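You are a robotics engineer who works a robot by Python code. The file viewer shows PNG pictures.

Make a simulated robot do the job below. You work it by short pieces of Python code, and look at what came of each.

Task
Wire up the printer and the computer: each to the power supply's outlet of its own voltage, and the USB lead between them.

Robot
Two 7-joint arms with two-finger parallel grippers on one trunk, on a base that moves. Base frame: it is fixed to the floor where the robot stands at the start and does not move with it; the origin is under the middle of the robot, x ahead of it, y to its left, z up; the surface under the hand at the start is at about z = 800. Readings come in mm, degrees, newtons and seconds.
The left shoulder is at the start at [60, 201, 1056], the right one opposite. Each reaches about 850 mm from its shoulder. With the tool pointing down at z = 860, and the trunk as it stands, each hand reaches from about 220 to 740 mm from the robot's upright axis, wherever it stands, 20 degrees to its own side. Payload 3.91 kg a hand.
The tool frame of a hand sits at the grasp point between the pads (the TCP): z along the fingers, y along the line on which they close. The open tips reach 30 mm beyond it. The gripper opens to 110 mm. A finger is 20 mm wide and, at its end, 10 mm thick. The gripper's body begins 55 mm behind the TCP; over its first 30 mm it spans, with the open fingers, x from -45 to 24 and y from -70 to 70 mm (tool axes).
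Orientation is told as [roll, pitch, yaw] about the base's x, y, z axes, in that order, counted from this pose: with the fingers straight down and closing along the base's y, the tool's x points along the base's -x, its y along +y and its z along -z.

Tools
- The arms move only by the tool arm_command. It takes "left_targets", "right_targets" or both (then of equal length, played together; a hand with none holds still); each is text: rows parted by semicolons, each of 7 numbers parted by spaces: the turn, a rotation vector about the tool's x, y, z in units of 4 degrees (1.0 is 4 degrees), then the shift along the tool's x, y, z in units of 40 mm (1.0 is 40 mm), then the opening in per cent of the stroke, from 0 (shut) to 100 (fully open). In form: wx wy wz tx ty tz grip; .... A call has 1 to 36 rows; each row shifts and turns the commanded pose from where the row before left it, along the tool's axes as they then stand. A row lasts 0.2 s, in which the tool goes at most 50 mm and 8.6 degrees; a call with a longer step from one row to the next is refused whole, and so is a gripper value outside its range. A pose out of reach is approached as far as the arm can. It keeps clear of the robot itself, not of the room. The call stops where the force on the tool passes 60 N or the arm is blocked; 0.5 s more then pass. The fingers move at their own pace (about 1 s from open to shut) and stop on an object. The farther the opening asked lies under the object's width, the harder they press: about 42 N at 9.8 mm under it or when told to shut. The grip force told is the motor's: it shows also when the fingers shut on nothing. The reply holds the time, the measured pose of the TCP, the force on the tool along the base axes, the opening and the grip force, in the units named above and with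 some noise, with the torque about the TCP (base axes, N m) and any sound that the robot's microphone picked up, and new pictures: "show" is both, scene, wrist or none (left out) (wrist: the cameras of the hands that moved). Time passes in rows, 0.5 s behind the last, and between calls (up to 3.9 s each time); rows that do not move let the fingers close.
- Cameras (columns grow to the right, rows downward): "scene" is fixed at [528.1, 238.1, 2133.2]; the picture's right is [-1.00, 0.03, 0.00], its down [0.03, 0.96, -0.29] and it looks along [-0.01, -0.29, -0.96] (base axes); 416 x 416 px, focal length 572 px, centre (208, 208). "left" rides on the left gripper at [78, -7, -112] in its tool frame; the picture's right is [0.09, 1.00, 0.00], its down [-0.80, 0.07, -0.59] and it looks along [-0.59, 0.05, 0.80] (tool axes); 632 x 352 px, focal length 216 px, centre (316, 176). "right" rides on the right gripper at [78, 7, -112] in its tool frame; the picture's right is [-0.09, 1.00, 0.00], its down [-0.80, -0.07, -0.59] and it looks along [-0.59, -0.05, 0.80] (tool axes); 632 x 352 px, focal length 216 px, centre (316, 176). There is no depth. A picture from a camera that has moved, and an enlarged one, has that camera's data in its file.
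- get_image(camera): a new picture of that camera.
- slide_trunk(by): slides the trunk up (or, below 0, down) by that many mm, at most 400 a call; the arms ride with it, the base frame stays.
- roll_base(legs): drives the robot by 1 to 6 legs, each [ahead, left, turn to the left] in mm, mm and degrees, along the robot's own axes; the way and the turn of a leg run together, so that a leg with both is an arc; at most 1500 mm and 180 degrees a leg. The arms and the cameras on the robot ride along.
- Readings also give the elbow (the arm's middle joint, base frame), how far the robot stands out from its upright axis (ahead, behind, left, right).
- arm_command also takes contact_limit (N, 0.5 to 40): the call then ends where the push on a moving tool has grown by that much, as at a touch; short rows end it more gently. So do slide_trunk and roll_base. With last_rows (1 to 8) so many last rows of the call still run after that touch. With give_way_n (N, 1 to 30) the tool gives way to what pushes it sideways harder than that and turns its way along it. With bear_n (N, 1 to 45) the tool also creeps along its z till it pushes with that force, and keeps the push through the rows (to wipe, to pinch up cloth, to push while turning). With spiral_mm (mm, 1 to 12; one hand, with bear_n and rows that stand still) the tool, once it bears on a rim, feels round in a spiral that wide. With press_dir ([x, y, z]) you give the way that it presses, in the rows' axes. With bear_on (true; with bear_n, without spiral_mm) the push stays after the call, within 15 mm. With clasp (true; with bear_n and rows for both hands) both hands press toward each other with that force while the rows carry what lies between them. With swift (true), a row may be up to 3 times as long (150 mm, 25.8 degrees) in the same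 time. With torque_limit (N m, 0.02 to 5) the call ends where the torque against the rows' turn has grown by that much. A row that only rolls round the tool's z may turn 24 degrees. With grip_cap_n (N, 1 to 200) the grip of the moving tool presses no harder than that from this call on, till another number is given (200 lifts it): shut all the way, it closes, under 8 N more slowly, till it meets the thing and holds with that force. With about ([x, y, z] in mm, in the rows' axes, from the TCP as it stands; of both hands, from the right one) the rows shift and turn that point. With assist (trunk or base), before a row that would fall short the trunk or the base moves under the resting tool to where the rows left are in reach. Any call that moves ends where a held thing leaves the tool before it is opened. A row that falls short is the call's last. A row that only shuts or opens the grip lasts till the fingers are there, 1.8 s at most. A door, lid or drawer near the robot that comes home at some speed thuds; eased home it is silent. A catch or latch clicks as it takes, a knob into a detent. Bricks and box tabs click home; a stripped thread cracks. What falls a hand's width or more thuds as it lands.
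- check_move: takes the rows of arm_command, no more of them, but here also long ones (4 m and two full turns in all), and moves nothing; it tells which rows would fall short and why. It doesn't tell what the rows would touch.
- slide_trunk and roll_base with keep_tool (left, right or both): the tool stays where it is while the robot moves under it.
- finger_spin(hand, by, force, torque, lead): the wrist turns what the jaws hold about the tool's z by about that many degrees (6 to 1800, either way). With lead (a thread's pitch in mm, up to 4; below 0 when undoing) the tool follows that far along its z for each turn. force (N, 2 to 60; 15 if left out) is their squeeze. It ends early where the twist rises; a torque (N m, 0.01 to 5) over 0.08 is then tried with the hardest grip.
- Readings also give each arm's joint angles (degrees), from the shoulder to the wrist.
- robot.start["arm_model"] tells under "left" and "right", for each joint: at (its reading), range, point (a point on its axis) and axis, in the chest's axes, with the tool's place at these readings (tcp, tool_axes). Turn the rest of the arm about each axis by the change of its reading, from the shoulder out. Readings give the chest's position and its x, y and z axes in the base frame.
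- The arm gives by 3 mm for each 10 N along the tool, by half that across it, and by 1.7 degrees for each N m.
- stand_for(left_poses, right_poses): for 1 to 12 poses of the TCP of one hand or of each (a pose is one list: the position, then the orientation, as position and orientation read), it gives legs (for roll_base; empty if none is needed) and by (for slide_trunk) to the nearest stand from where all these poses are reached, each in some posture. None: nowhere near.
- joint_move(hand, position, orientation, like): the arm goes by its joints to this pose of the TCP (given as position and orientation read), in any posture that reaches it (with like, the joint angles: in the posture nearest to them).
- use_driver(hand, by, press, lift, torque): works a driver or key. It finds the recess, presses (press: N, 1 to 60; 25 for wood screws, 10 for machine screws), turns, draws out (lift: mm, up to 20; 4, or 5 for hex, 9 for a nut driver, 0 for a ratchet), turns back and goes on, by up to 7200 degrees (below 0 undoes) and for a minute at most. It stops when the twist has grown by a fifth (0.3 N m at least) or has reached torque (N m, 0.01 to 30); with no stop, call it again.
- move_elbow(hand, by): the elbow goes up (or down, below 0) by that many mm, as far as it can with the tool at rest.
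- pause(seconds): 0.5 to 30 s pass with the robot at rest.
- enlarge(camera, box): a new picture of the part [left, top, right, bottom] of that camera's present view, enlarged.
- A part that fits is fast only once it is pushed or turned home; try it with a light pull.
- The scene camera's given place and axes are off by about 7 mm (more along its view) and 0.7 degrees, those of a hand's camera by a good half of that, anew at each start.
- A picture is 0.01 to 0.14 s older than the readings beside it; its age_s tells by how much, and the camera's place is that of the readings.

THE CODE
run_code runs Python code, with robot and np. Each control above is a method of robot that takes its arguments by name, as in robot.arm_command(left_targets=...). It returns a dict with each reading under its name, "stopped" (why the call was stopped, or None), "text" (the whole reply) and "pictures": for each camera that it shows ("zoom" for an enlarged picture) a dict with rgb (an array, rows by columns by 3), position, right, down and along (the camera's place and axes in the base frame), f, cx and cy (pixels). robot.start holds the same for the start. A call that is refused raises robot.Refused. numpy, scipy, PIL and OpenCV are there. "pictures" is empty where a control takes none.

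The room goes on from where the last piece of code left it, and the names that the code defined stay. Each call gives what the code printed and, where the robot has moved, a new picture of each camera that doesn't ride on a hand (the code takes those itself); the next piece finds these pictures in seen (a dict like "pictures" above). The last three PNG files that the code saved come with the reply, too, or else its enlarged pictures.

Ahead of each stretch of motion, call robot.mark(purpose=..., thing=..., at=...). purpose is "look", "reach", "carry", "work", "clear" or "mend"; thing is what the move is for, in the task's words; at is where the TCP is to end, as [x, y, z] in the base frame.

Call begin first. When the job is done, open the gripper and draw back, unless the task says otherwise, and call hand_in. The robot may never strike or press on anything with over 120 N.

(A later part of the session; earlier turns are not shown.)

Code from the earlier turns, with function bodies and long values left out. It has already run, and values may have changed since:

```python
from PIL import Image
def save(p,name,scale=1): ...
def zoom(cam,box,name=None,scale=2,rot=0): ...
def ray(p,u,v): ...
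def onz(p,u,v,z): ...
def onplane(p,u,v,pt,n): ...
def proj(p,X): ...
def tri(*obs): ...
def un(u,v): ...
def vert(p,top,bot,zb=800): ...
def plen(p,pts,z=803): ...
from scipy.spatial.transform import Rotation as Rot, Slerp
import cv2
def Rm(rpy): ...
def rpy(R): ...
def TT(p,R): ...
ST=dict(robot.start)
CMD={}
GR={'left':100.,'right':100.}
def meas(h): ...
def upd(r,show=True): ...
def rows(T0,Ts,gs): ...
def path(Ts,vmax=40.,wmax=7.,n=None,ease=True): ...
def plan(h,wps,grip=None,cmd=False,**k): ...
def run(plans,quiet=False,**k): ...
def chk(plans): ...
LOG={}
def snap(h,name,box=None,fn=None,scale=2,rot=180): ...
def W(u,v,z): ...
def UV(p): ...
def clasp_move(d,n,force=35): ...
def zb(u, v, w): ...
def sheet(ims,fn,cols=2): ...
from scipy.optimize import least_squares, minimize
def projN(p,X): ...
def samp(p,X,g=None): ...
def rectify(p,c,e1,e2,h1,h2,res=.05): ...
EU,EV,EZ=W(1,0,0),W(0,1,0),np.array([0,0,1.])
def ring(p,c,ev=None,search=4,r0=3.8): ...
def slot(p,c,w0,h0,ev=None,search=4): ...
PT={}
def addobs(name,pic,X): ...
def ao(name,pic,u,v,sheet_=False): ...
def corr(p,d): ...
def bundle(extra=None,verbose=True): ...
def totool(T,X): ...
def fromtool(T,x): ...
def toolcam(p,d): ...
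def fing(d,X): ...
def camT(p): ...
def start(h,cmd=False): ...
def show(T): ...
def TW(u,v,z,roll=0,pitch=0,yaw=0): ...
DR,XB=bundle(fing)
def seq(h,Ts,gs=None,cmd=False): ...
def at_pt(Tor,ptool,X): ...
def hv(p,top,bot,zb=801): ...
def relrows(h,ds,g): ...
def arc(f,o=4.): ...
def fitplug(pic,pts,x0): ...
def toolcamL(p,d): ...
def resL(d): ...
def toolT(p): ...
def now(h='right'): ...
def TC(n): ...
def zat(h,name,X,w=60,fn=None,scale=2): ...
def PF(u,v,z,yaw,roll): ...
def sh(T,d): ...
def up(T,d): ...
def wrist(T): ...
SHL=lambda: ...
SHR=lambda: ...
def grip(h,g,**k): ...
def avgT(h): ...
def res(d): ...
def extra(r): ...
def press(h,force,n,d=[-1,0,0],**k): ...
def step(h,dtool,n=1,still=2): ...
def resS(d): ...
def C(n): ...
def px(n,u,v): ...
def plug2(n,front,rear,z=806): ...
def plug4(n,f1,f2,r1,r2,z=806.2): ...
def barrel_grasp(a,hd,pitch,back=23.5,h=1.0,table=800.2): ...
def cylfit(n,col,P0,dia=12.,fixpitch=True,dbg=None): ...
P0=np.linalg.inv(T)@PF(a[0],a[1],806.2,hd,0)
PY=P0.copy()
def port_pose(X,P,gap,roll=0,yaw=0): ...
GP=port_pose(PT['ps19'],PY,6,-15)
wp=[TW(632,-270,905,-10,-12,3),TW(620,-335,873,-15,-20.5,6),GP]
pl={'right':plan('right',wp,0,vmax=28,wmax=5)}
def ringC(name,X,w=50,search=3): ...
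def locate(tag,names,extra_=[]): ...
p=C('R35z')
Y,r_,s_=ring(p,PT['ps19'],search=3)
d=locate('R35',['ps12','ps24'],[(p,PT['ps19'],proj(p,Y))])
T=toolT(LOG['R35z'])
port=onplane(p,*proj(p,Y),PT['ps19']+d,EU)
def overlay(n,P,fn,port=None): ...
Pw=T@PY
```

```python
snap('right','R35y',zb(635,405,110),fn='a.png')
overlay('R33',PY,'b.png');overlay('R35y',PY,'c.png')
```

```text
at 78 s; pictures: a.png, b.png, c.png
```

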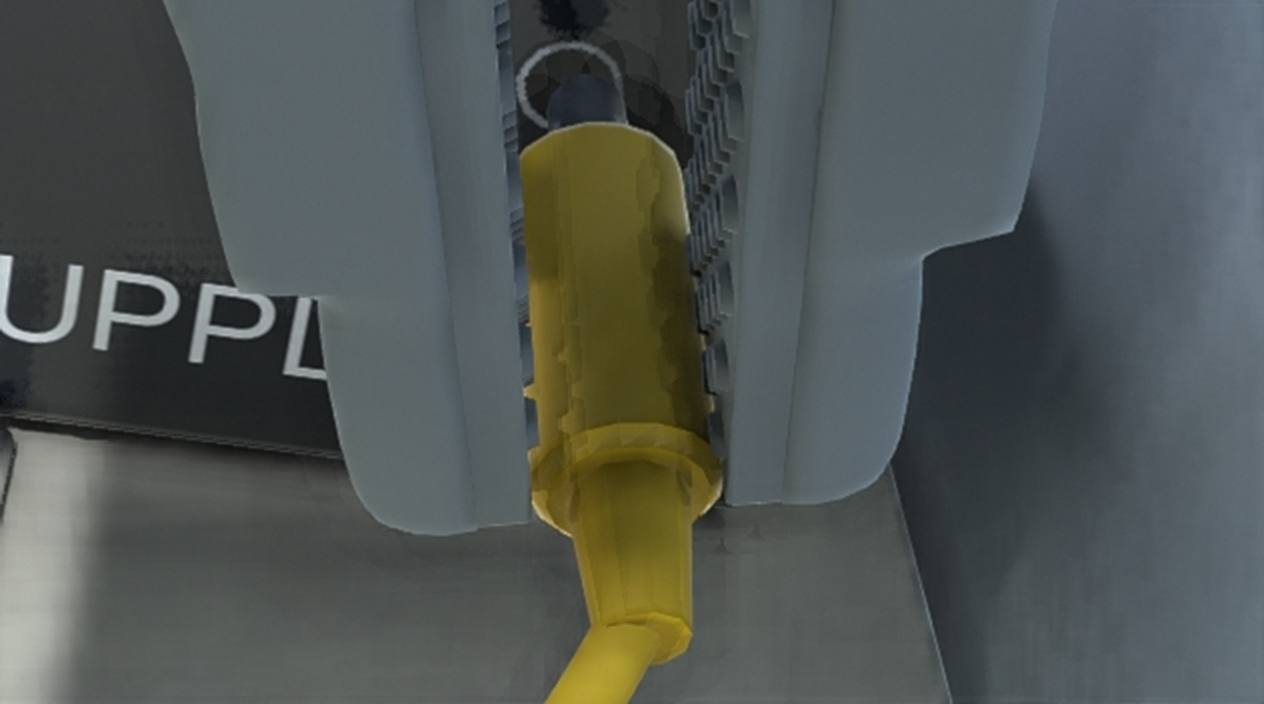

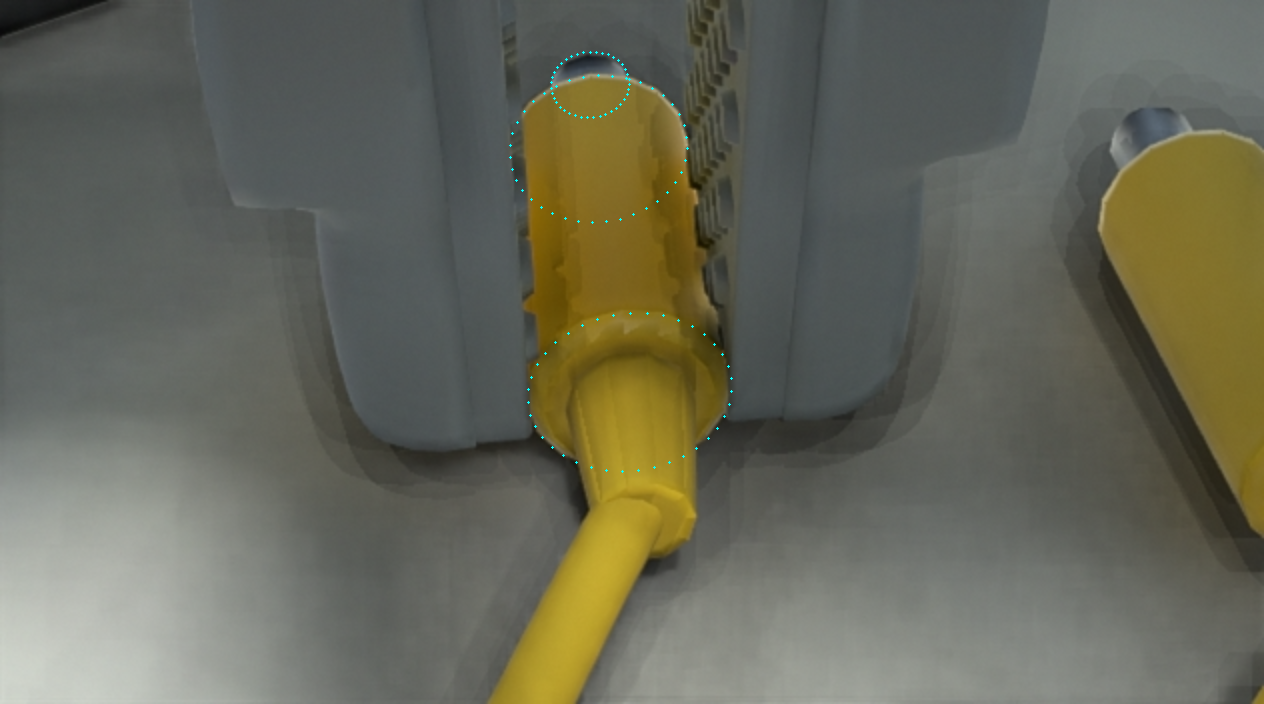

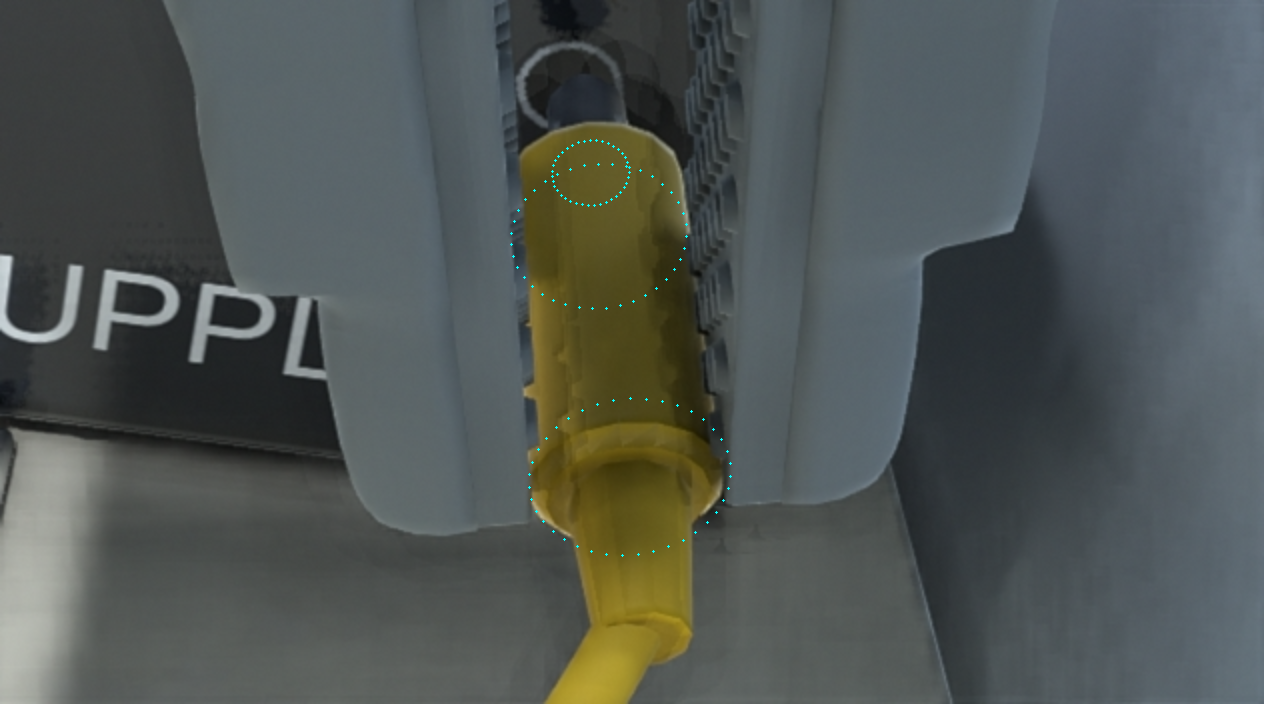

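```python
snap('right','R35m',zb(628,357,44),fn='a.png')
```

```text
at 78 s; pictures: a.png
```

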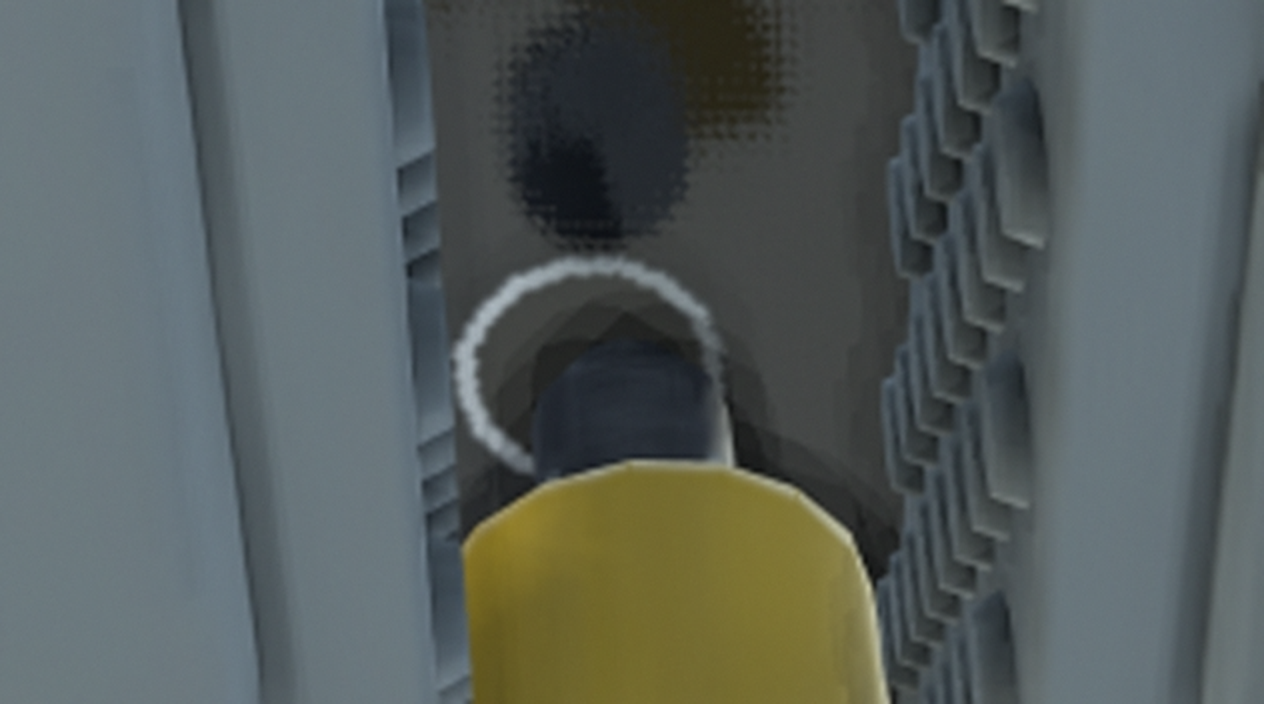

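```python
th=np.linspace(0,2*np.pi,72,endpoint=False)
def circ(x,r_): return np.c_[np.full(72,x),r_*np.cos(th),r_*np.sin(th)]
TIPC=np.r_[circ(7.8,2.75),circ(10,1.0)]
def ext(n,Xt):
    u,v=projN(TC(n),Xt);u=1264-2*u;v=704-2*v;return dict(l=u.min(),r=u.max(),t=v.min(),b=v.max(),c=(u.min()+u.max())/2)
def tf(P,X): return X@P[:3,:3].T+P[:3,3]
print({k:ext('R33',tf(PY,c)) for k,c in dict(tip=TIPC,sh=circ(0,6),rear=circ(-25,6),rel=circ(-36,3.1)).items()})
pt_=totool(T,port);nt=T[:3,:3].T@EU
def mir(X): return X-2*np.outer((X-pt_)@nt,nt)
def pose(x):
    P=PY.copy();P[:3,:3]=PY[:3,:3]@Rot.from_rotvec([0,-np.radians(x[3]),0]).as_matrix();P[:3,3]=fromtool(PY,[-20+x[0],x[1],x[2]])+P[:3,:3]@[20,0,0];return P
def res(x,wm=1):
    P=pose(x);a=ext('R35m',tf(P,TIPC));b=ext('R35m',tf(P,circ(0,6)));m=ext('R35m',mir(tf(P,TIPC)));c=ext('R35y',tf(P,circ(-25,6)))
    return np.array([(a['t']-339)/6,(a['c']-630)/3,(b['t']-461)/4,(c['t']-424)/2.5,wm*(m['b']-245)/8,(m['c']-597)/6,x[0]/3,x[2]/3])
for wm in(0,1):
    s=least_squares(res,np.array([0,0,0,12.]),args=(wm,));P=pose(s.x);print(s.x,s.fun,'port in plug',totool(T@P,port),'axis',UV((T@P)[:3,0])*57.3)
overlay('R35y',P,'a.png')
```

```text
{'tip': {'l': np.float64(551.5263384680497), 'r': np.float64(629.740869314915), 't': np.float64(53.51099422661093), 'b': np.float64(119.14152805049855), 'c': np.float64(590.6336038914824)}, 'sh': {'l': np.float64(509.92089535382604), 'r': np.float64(687.4452724150631), 't': np.float64(75.64078985398407), 'b': np.float64(222.30838265991275), 'c': np.float64(598.6830838844446)}, 'rear': {'l': np.float64(528.3322141689998), 'r': np.float64(731.850911987101), 't': np.float64(313.2168039477987), 'b': np.float64(471.4078406244554), 'c': np.float64(630.0915630780504)}, 'rel': {'l': np.float64(591.0910978524405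), 'r': np.float64(703.4300960233962), 't': np.float64(482.8018858789079), 'b': np.float64(567.1620208617137), 'c': np.float64(647.2605969379183)}}
[ 1.11  0.06 -0.54 12.61] [-0.32  0.2   0.34 -0.21 -0.   -0.44  0.37 -0.18] port in plug [15.05  0.8  -5.2 ] axis [55.89  3.49 12.13]
[ 1.92  0.05 -1.13 12.9 ] [-0.41 -0.01  0.52 -0.32 -0.13  0.02  0.64 -0.38] port in plug [14.37  0.82 -4.61] axis [55.83  3.56 12.39]
at 78 s; pictures: a.png
```

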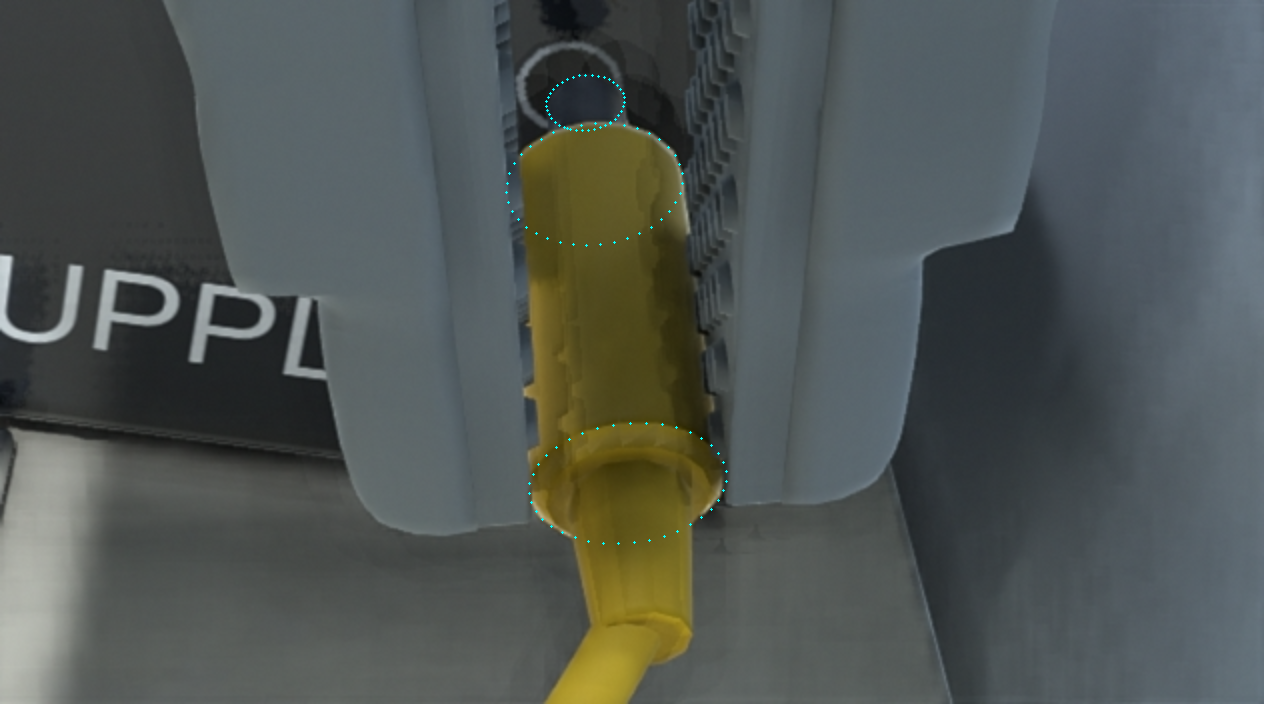

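```python
PY=P.copy()
G=port_pose(port,PY,2,-15);print(show(G))
robot.mark(purpose='carry',thing='computer power lead',at=list(G[:3,3]))
T0=now();Ts,_=path([T0,G],wmax=4,vmax=10)
tipT=np.array(fromtool(PY,[10,0,0]));a0=fromtool(T0,tipT);a1=fromtool(G,tipT)
Ts=[at_pt(t,tipT,a0+(a1-a0)*(i+1)/len(Ts)) for i,t in enumerate(Ts)]
run({'right':(T0,Ts,[0]*len(Ts))});print(show(now()))
snap('right','R36y',zb(635,405,110),fn='a.png');snap('right','R36m',zb(628,357,44),fn='b.png');overlay('R36y',PY,'a.png')
```

```text
uvz [ 628.85 -350.04  867.79] rpy [-15.23  -9.76   2.64]
t 80.0 stopped: None
  left [540.6, 174.8, 985.1] [-15.0, 0.2, -15.9] F [-0.3, 0.6, -0.3] M [0.01, 0.0, -0.01] w 18.7 0.1 elb [315.9, 376.0, 1326.0]
  right [591.8, -416.0, 869.2] [-15.0, -9.8, -3.5] F [0.2, 0.6, 0.4] M [-0.03, 0.02, 0.01] w 10.1 42.2 elb [337.5, -266.1, 1262.6]
uvz [ 629.77 -350.63  868.85] rpy [-15.18  -9.79   2.67]
at 80 s; pictures: scene, b.png, a.png
```

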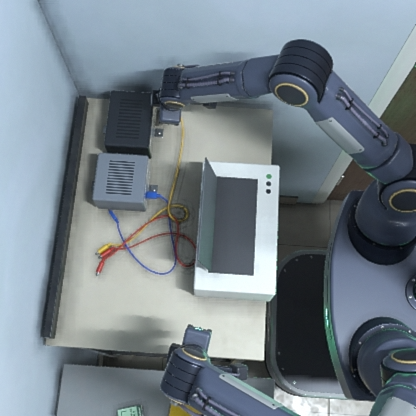

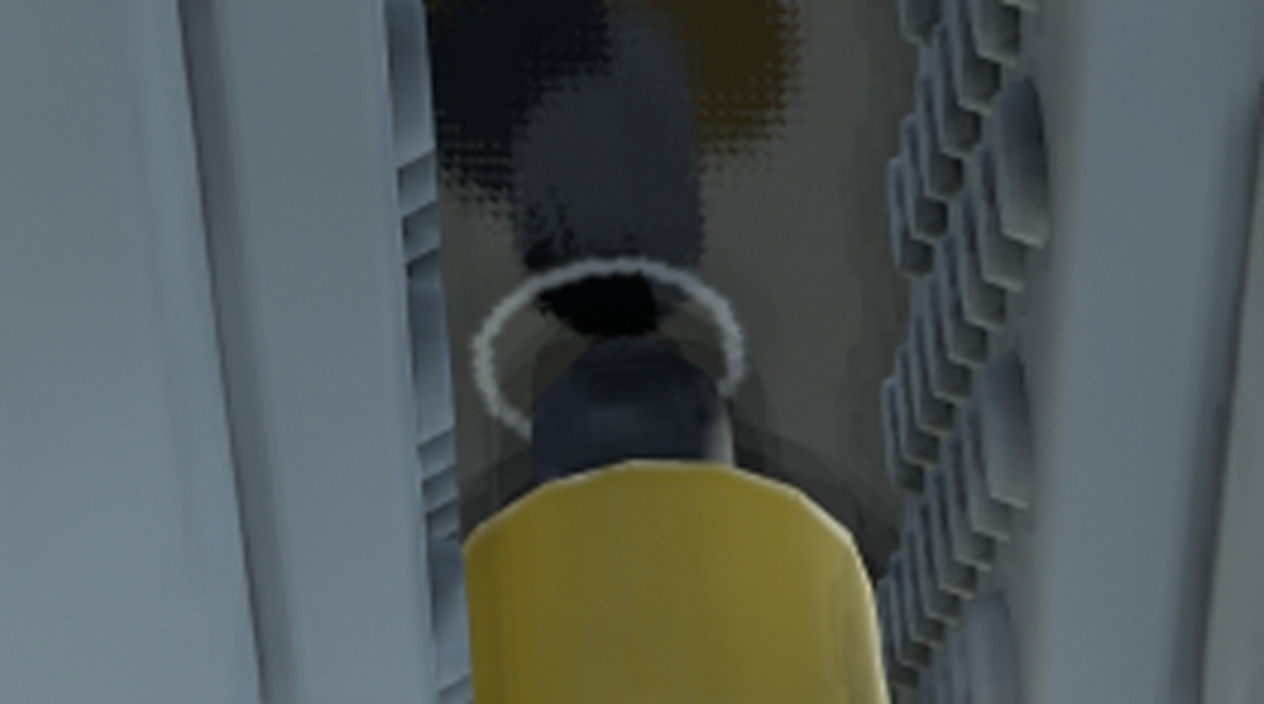

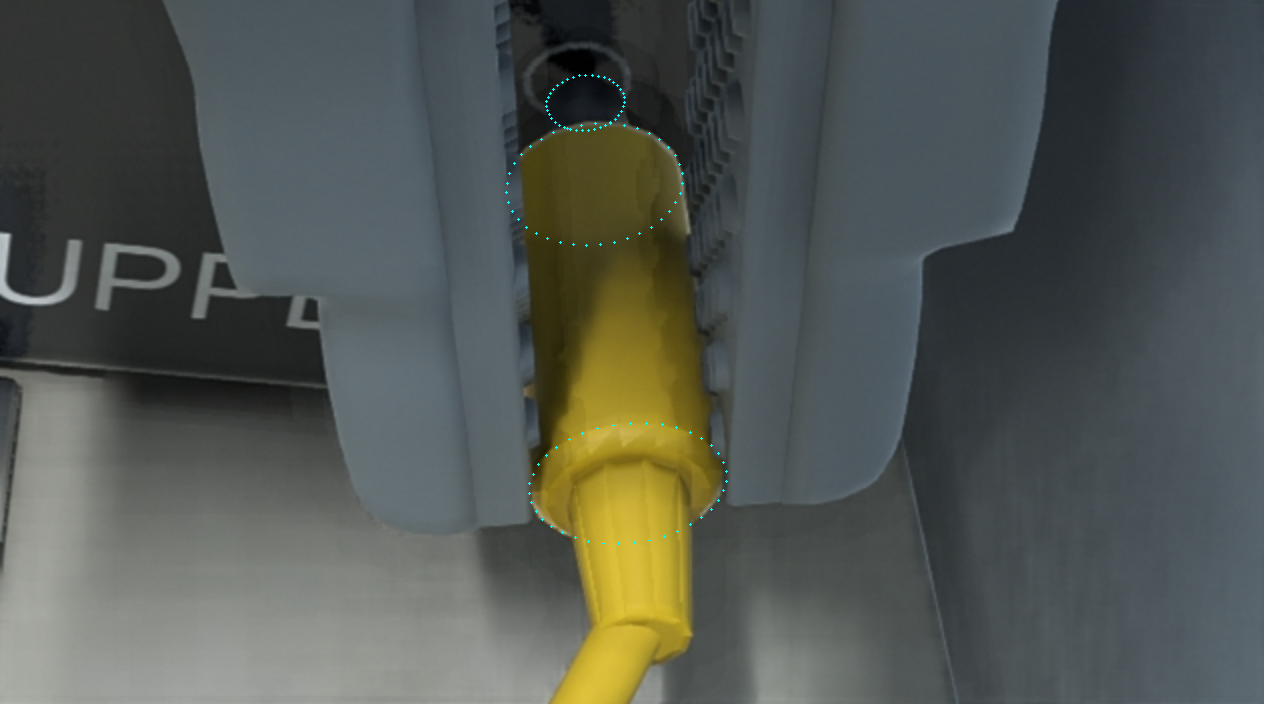

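```python
def insert(h,P,gap,dy=0,dz=0,L=10,limit=12):
    ax=P[:3,0];off=P[:3,1]*dy+P[:3,2]*dz
    ds=[off+ax*min(gap*.5,1.5)];tot=gap+L+5
    for s_ in np.arange(min(gap*.5,1.5)+2.5,tot+.1,2.5): ds.append(off+ax*s_)
    T0=now(h);u0=UV(ST[h+'_position'])
    r=run({h:(T0,[sh(T0,d) for d in ds],[GR[h]]*len(ds))},quiet=True,contact_limit=limit)
    print('moved',UV(ST[h+'_position'])-u0,'F',UV(ST[h+'_contact_force']),'w',ST[h+'_gripper_width'],extra(r));return r
robot.mark(purpose='work',thing='computer power lead',at=list(np.array(ST['right_position'])+12*EU))
insert('right',PY,2,.2,-.7)
snap('right','R37y',zb(635,405,110));overlay('R37y',PY,'a.png')
```

```text
moved [ 9.97  1.75 -1.1 ] F [ 4.17 -0.47 -1.3 ] w 10.6 ['heard: snap', "stopped in row 7 (right hand): the force on the tool changed by as much as was asked; the commanded pose now lies on the row's line, as far along as the tool got"]
at 82 s; pictures: scene, a.png
```

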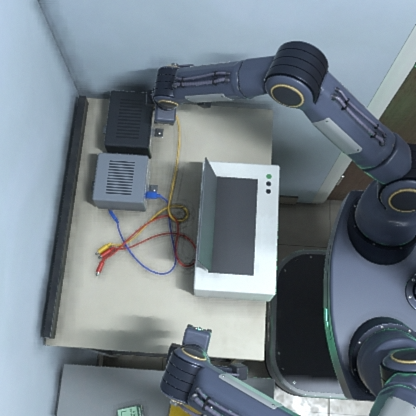

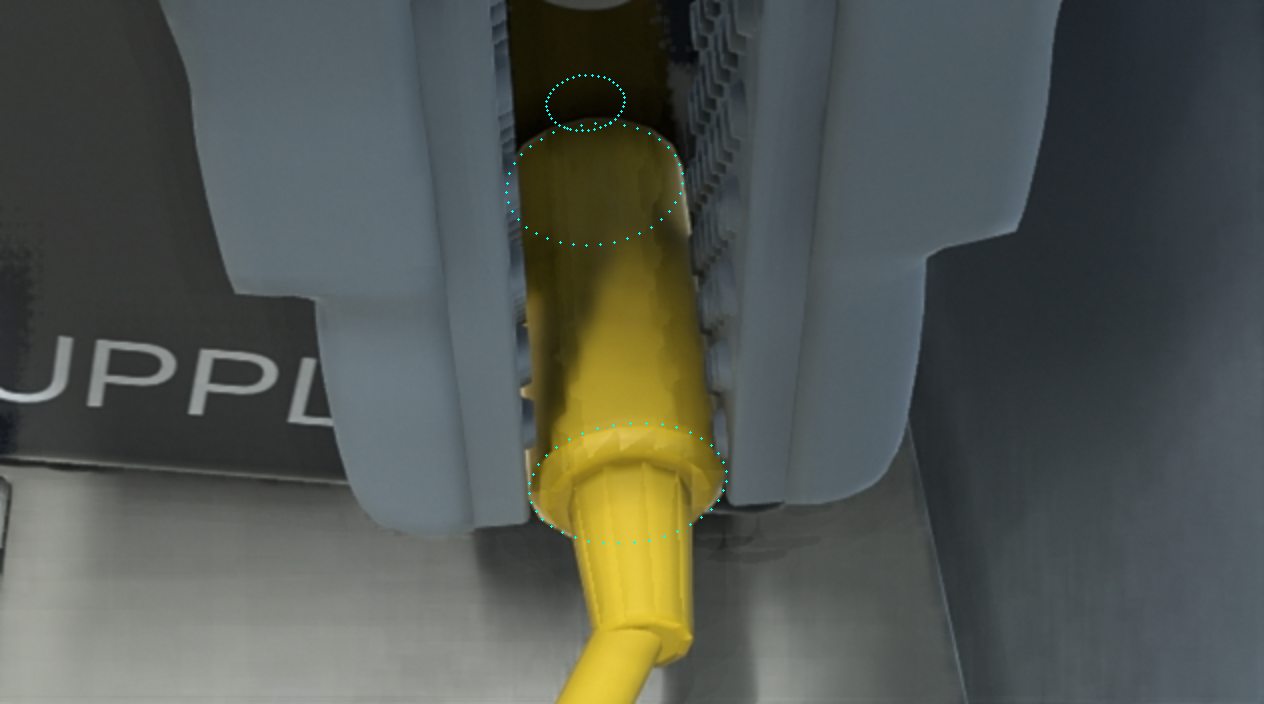

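```python
def shift_between(a,b,box):
    A=LOG[a]['rgb'][::-1,::-1].astype(np.float32).mean(2);B=LOG[b]['rgb'][::-1,::-1].astype(np.float32).mean(2)
    x0,y0,x1,y1=[v//2 for v in box];m=cv2.matchTemplate(B,A[y0:y1,x0:x1],cv2.TM_CCOEFF_NORMED);_,s_,_,l=cv2.minMaxLoc(m);return 2*(l[0]-x0),2*(l[1]-y0),round(s_,2)
press('right',17,5,d=PY[:3,0]);snap('right','R38y',zb(635,405,110));overlay('R38y',PY,'a.png')
print(shift_between('R37y','R38y',(60,330,280,430)))
f0=UV(ST['right_contact_force'])[0]
f=step('right',-PY[:3,0]*(2.5-f0)/2.6,3,3);snap('right','R39y',zb(635,405,110));overlay('R39y',PY,'b.png')
print(shift_between('R37y','R39y',(60,330,280,430)))
```

```text
moved [2.01 0.01 1.4 ] F [-18.55   3.38   5.1 ] mean [-11.43, 4.04, 2.89] M [0.14, 0.44, -0.08] []
(-2, 2, 0.98)
moved [-0.72 -1.78 -2.9 ] F [-2.15  0.38  0.2 ] mean [-2.42  0.58 -0.12] []
(0, 4, 1.0)
at 84 s; pictures: scene, a.png, b.png
```

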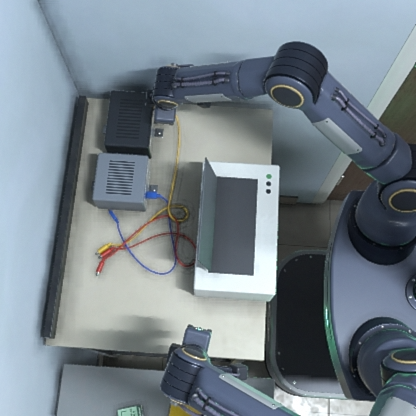

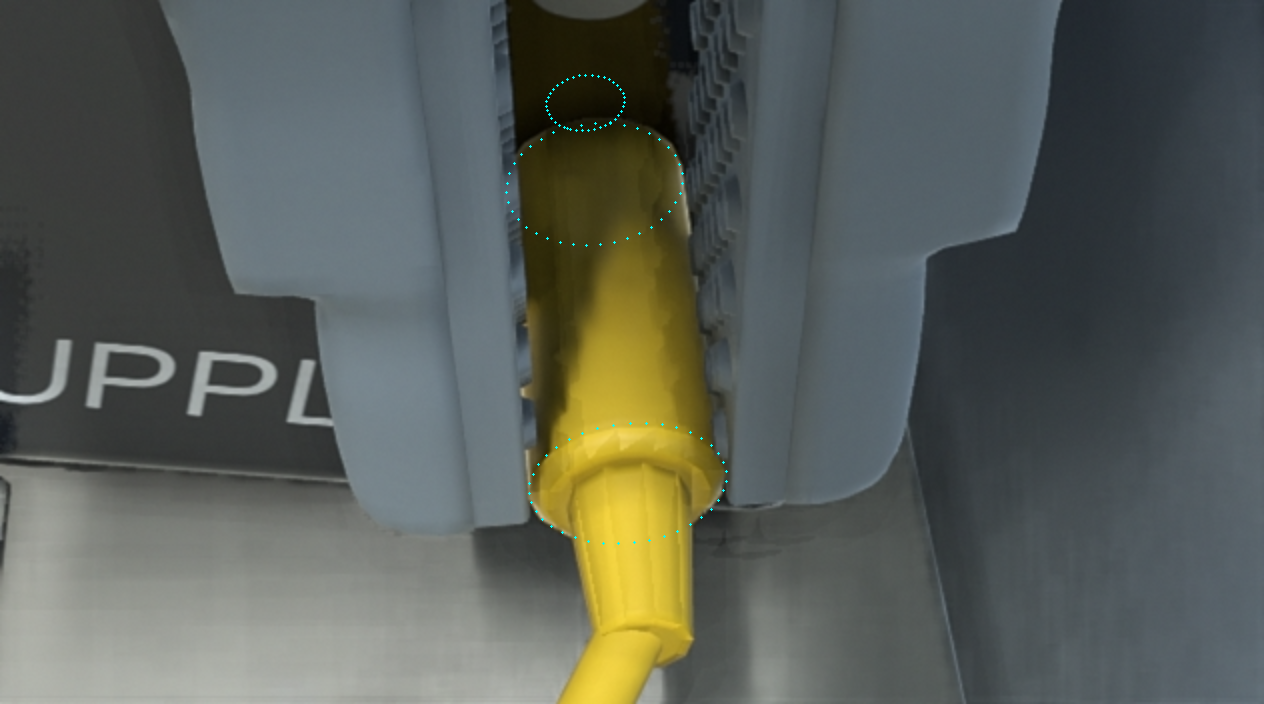

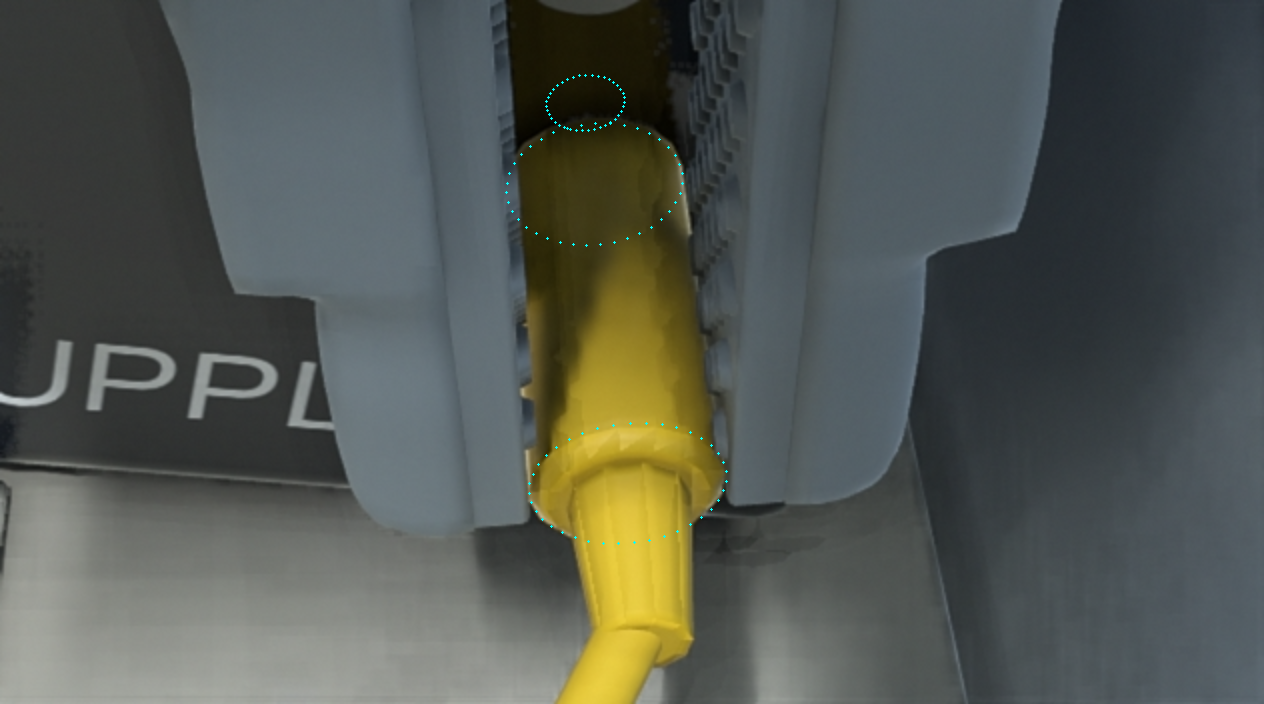

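```python
robot.mark(purpose='clear',thing='computer power lead',at=list(W(650,-300,920)))
grip('right',22)
T0=now()
run({'right':plan('right',[sh(T0,[0,0,-30]),TW(652,-290,925,-6,-3,2),TW(660,-170,930,0,0,5)],22)})
snap('right','R40',fn='a.png');snap('scene','S40',[85,195,205,315],fn='c.png');zat('right','R40z',W(750,20,806),130,fn='b.png');
```

```text
right w 24.2 gf 0.0 F [-0.2, 0.4, 0.2] None
t 87.3 stopped: None
  left [540.7, 175.7, 985.6] [-15.0, 0.2, -15.9] F [0.1, -0.1, -0.1] M [-0.03, 0.01, 0.01] w 18.7 0.0 elb [313.9, 375.1, 1322.7]
  right [641.2, -237.9, 932.1] [-0.2, 0.0, -0.9] F [-0.2, 0.6, 0.8] M [0.01, 0.01, 0.01] w 24.2 0.1 elb [351.1, -218.3, 1265.7]
at 87 s; pictures: scene, a.png, c.png, b.png
```

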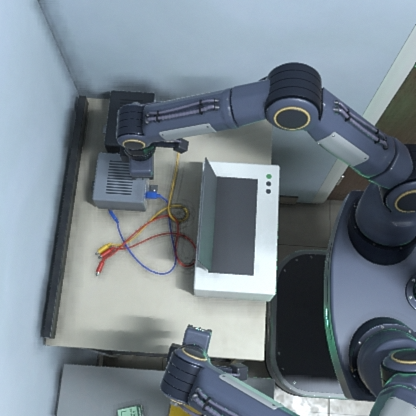

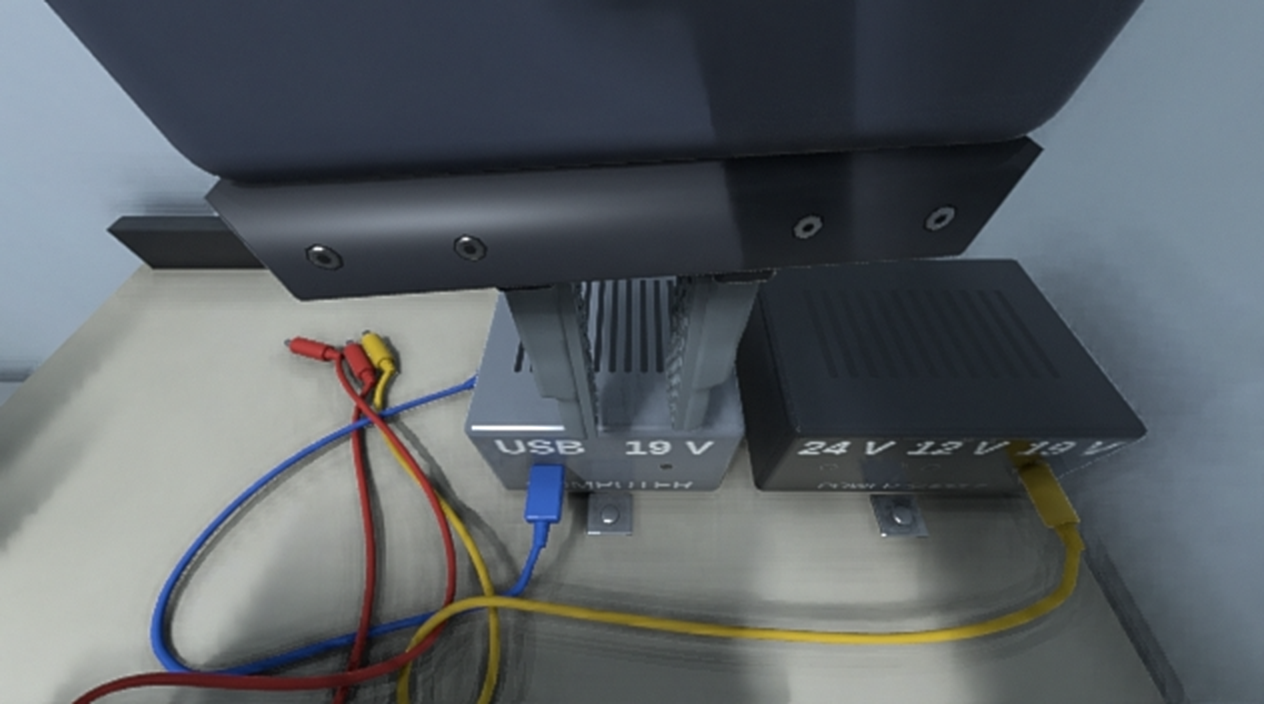

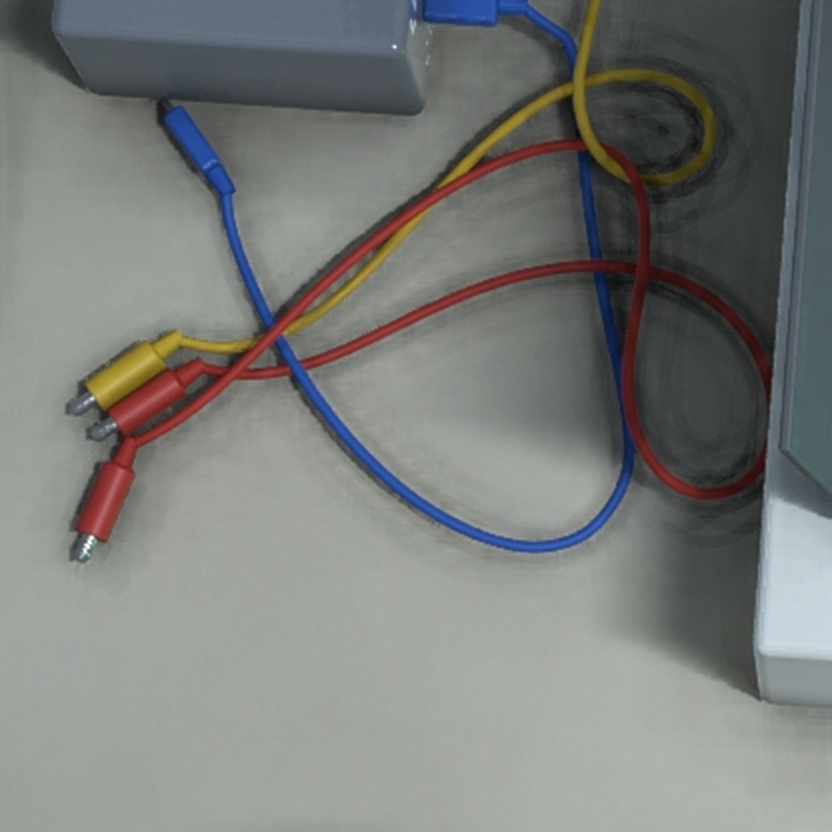

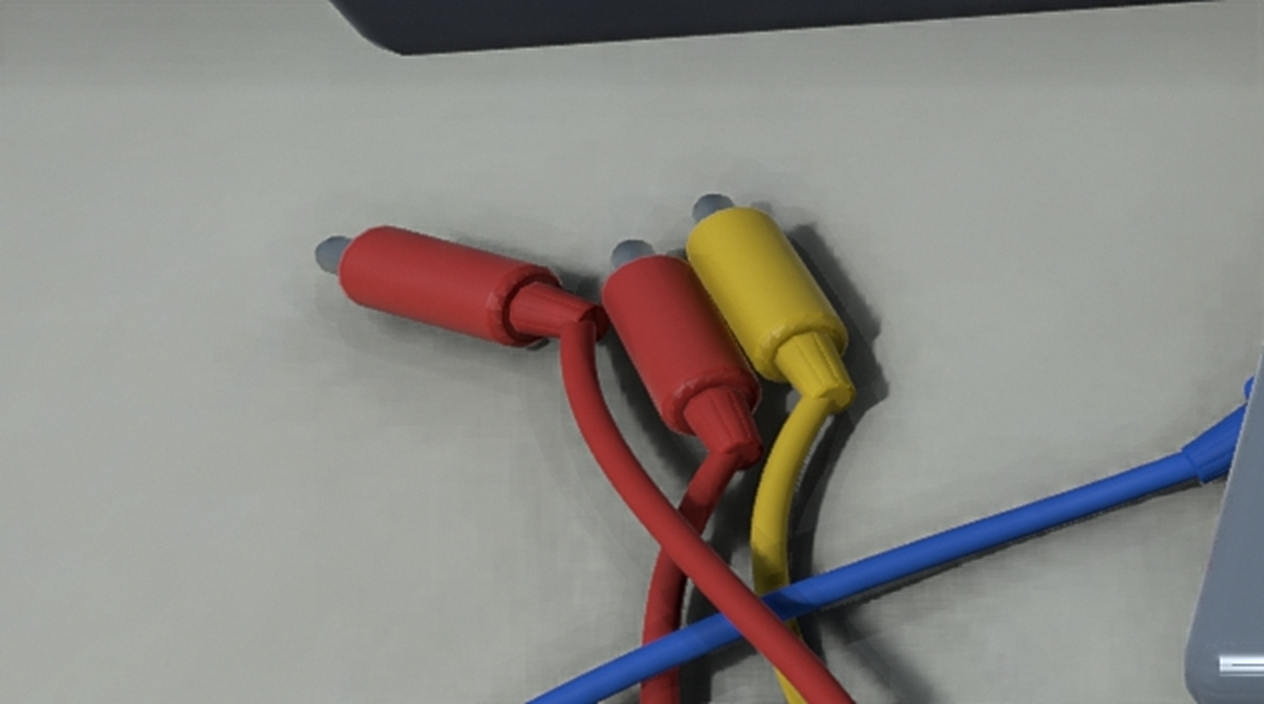

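```python
for n,f,r_ in[('y1',(94,394),(154,356)),('r1',(117,418),(177,381)),('r2',(93,536),(119,470)),('b1',(177,113),(213,167))]: print(n,plug2('S40',f,r_))
ar2,hr2,_=plug2('S40',(93,536),(119,470))
for p_,dy in((20,0),(25,0),(30,0),(35,0),(25,-12),(20,-20)):
    G=barrel_grasp(ar2,hr2+dy,p_,h=.3);print(p_,dy,UV(wrist(G)),int(np.linalg.norm(wrist(G)-SHR())),int(np.linalg.norm(wrist(G)-SHL())))
snap('scene','S40b',[100,200,135,235],fn='a.png');
```

```text
y1 (array([767.88,   9.78, 806.  ]), 37.6, 23.9)
r1 (array([759.03,  17.62, 806.  ]), 36.8, 23.7)
r2 (array([762.34,  58.75, 806.  ]), 75.2, 24.0)
b1 (array([750.89, -92.15, 806.  ]), -51.8, 23.9)
20 0 [ 738.28  -32.34 1023.14] 628 693
25 0 [ 733.39  -50.84 1016.13] 621 698
30 0 [ 728.68  -68.68 1007.48] 615 703
35 0 [724.17 -85.72 997.25] 610 708
25 -12 [ 711.24  -42.42 1016.13] 600 674
20 -20 [ 708.58  -18.61 1023.14] 601 660
at 87 s; pictures: a.png
```

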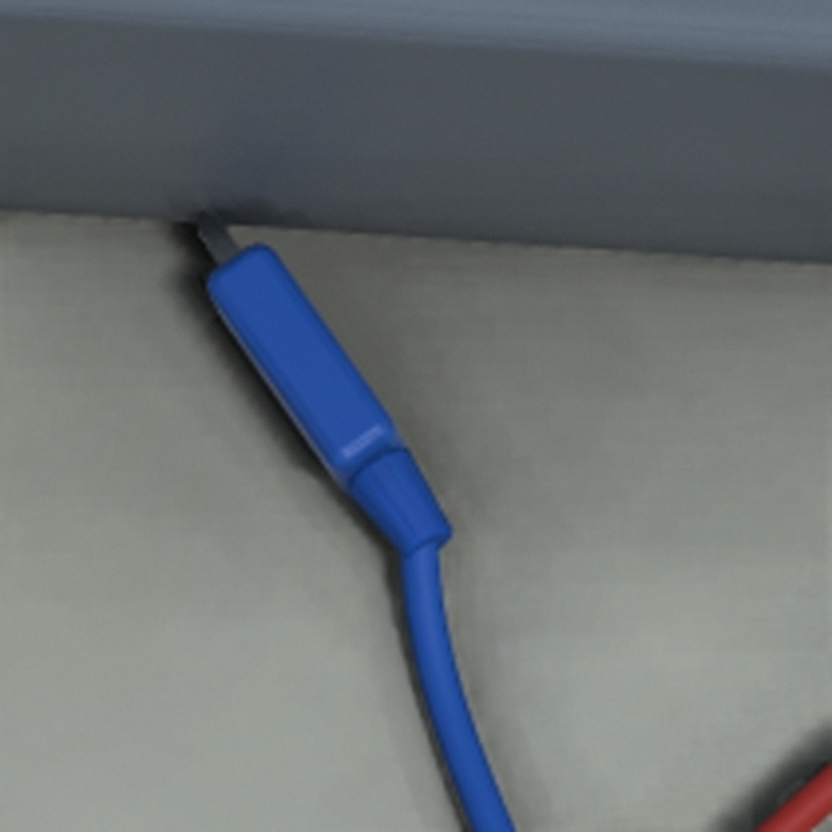

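```python
def barrel_grasp2(a,hd,pitch,dy=0,back=23.5,h=.3):
    c=fromtool(PF(a[0],a[1],800.2,hd,0),[-13,0,0]);q=UV(c);a2=UV(fromtool(PF(q[0],q[1],800.2,hd+dy,0),[13,0,0]))
    return barrel_grasp(a2,hd+dy,pitch,back,h)
G=barrel_grasp2(ar2,hr2,18,-14);pre=up(sh(G,[0,0,-15]),[0,0,18]);print(show(G),np.linalg.norm(wrist(G)-SHR()))
pl={'right':plan('right',[TW(705,-55,920,0,-8,32),pre],24)};chk(pl)
robot.mark(purpose='reach',thing='printer power lead',at=list(G[:3,3]))
run(pl);print(show(now()))
zat('right','R41',W(758,40,806),140,fn='a.png');
```

```text
uvz [754.18  37.38 830.51] rpy [  0.  -18.   61.2] 616.1880063211149
every row is in reach
t 90.0 stopped: None
  left [540.7, 176.0, 985.6] [-15.0, 0.2, -15.9] F [0.8, -0.3, 0.1] M [0.0, 0.01, 0.02] w 18.7 0.0 elb [313.9, 375.1, 1322.7]
  right [753.6, -46.3, 863.8] [0.2, -18.2, 55.1] F [-1.0, -0.1, 0.4] M [0.02, -0.02, 0.0] w 26.4 0.1 elb [423.8, -168.1, 1154.7]
uvz [754.12  33.74 862.24] rpy [  0.07 -18.09  61.12]
at 90 s; pictures: scene, a.png
```

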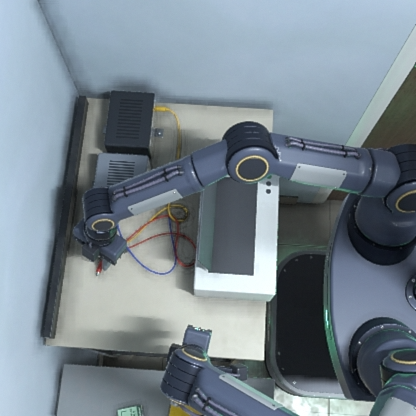

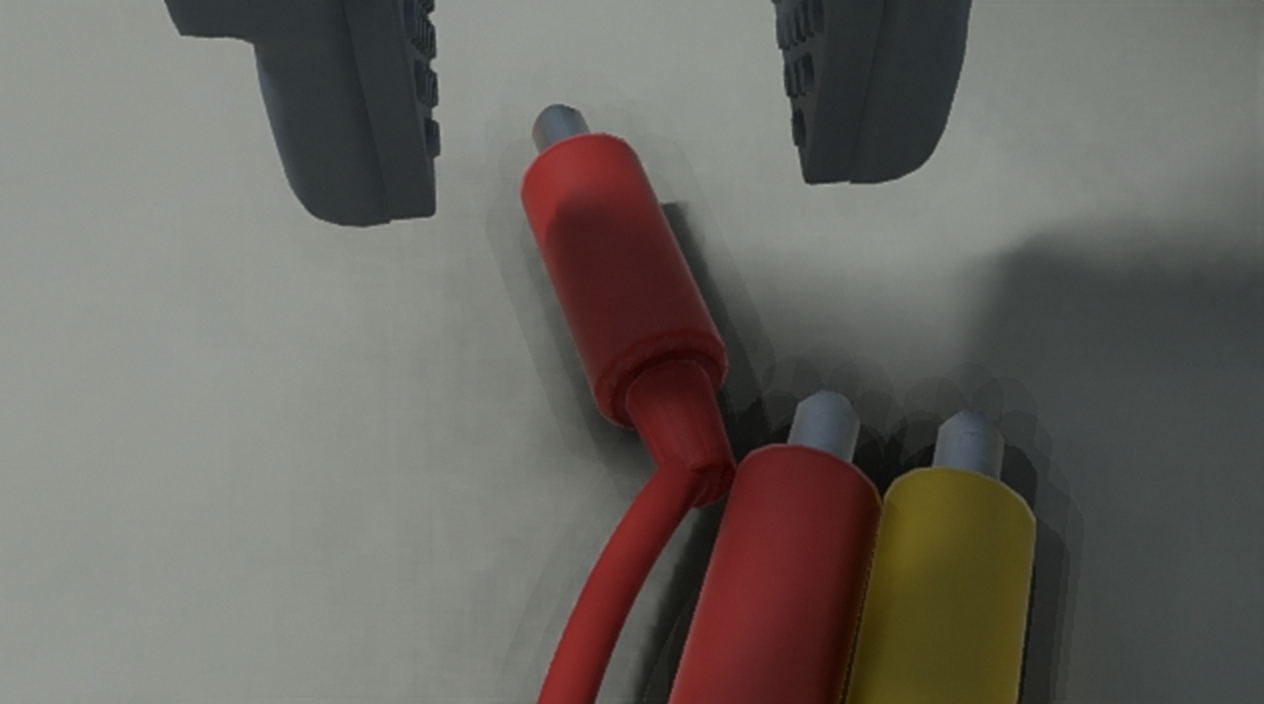

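```python
a,hd=plug4('R41',(522,195),(640,165),(596,400),(727,362),z=806.2)
G=barrel_grasp2(a,hd,18,61-hd,back=23,h=-1.2)
tipr1=onz(C('R41'),*un(828,398),806.2);print('r1 tip in tool',totool(G,tipr1),show(G))
T0=now();Ts=[sh(up(G,[0,0,18]),[0,0,0]),up(G,[0,0,8])]
run({'right':(T0,Ts,[24]*2)},quiet=True)
r=run({'right':(CMD['right'],[up(G,[0,0,4]),up(G,[0,0,2]),G],[24]*3)},contact_limit=3);print(show(now()),UV(fromtool(now(),[9.7,0,28.4])))
snap('right','R42',zb(635,420,110),fn='a.png')
grip('right',0)
snap('right','R43',zb(635,405,110),fn='b.png');
```

```text
shoulder [765.63  58.76 806.2 ] heading 73.1 len 24.9 dia 11.8
r1 tip in tool [ 12.16 -16.23  20.03] uvz [757.23  37.97 829.01] rpy [  0. -18.  61.]
t 91.6 stopped: None
  left [540.2, 175.0, 985.3] [-15.0, 0.2, -15.9] F [0.5, 0.1, 0.2] M [-0.03, 0.0, 0.01] w 18.7 0.1 elb [313.9, 375.1, 1322.7]
  right [756.0, -42.7, 831.9] [0.2, -18.2, 54.9] F [-0.1, -0.3, 1.2] M [-0.03, 0.0, -0.03] w 26.4 0.1 elb [432.2, -161.5, 1129.0]
uvz [756.41  36.63 830.07] rpy [  0.05 -18.26  60.92] [756.24  36.36 800.06]
right w 10.7 gf 41.9 F [0.6, -1.3, 2.8] None
at 93 s; pictures: scene, a.png, b.png
```

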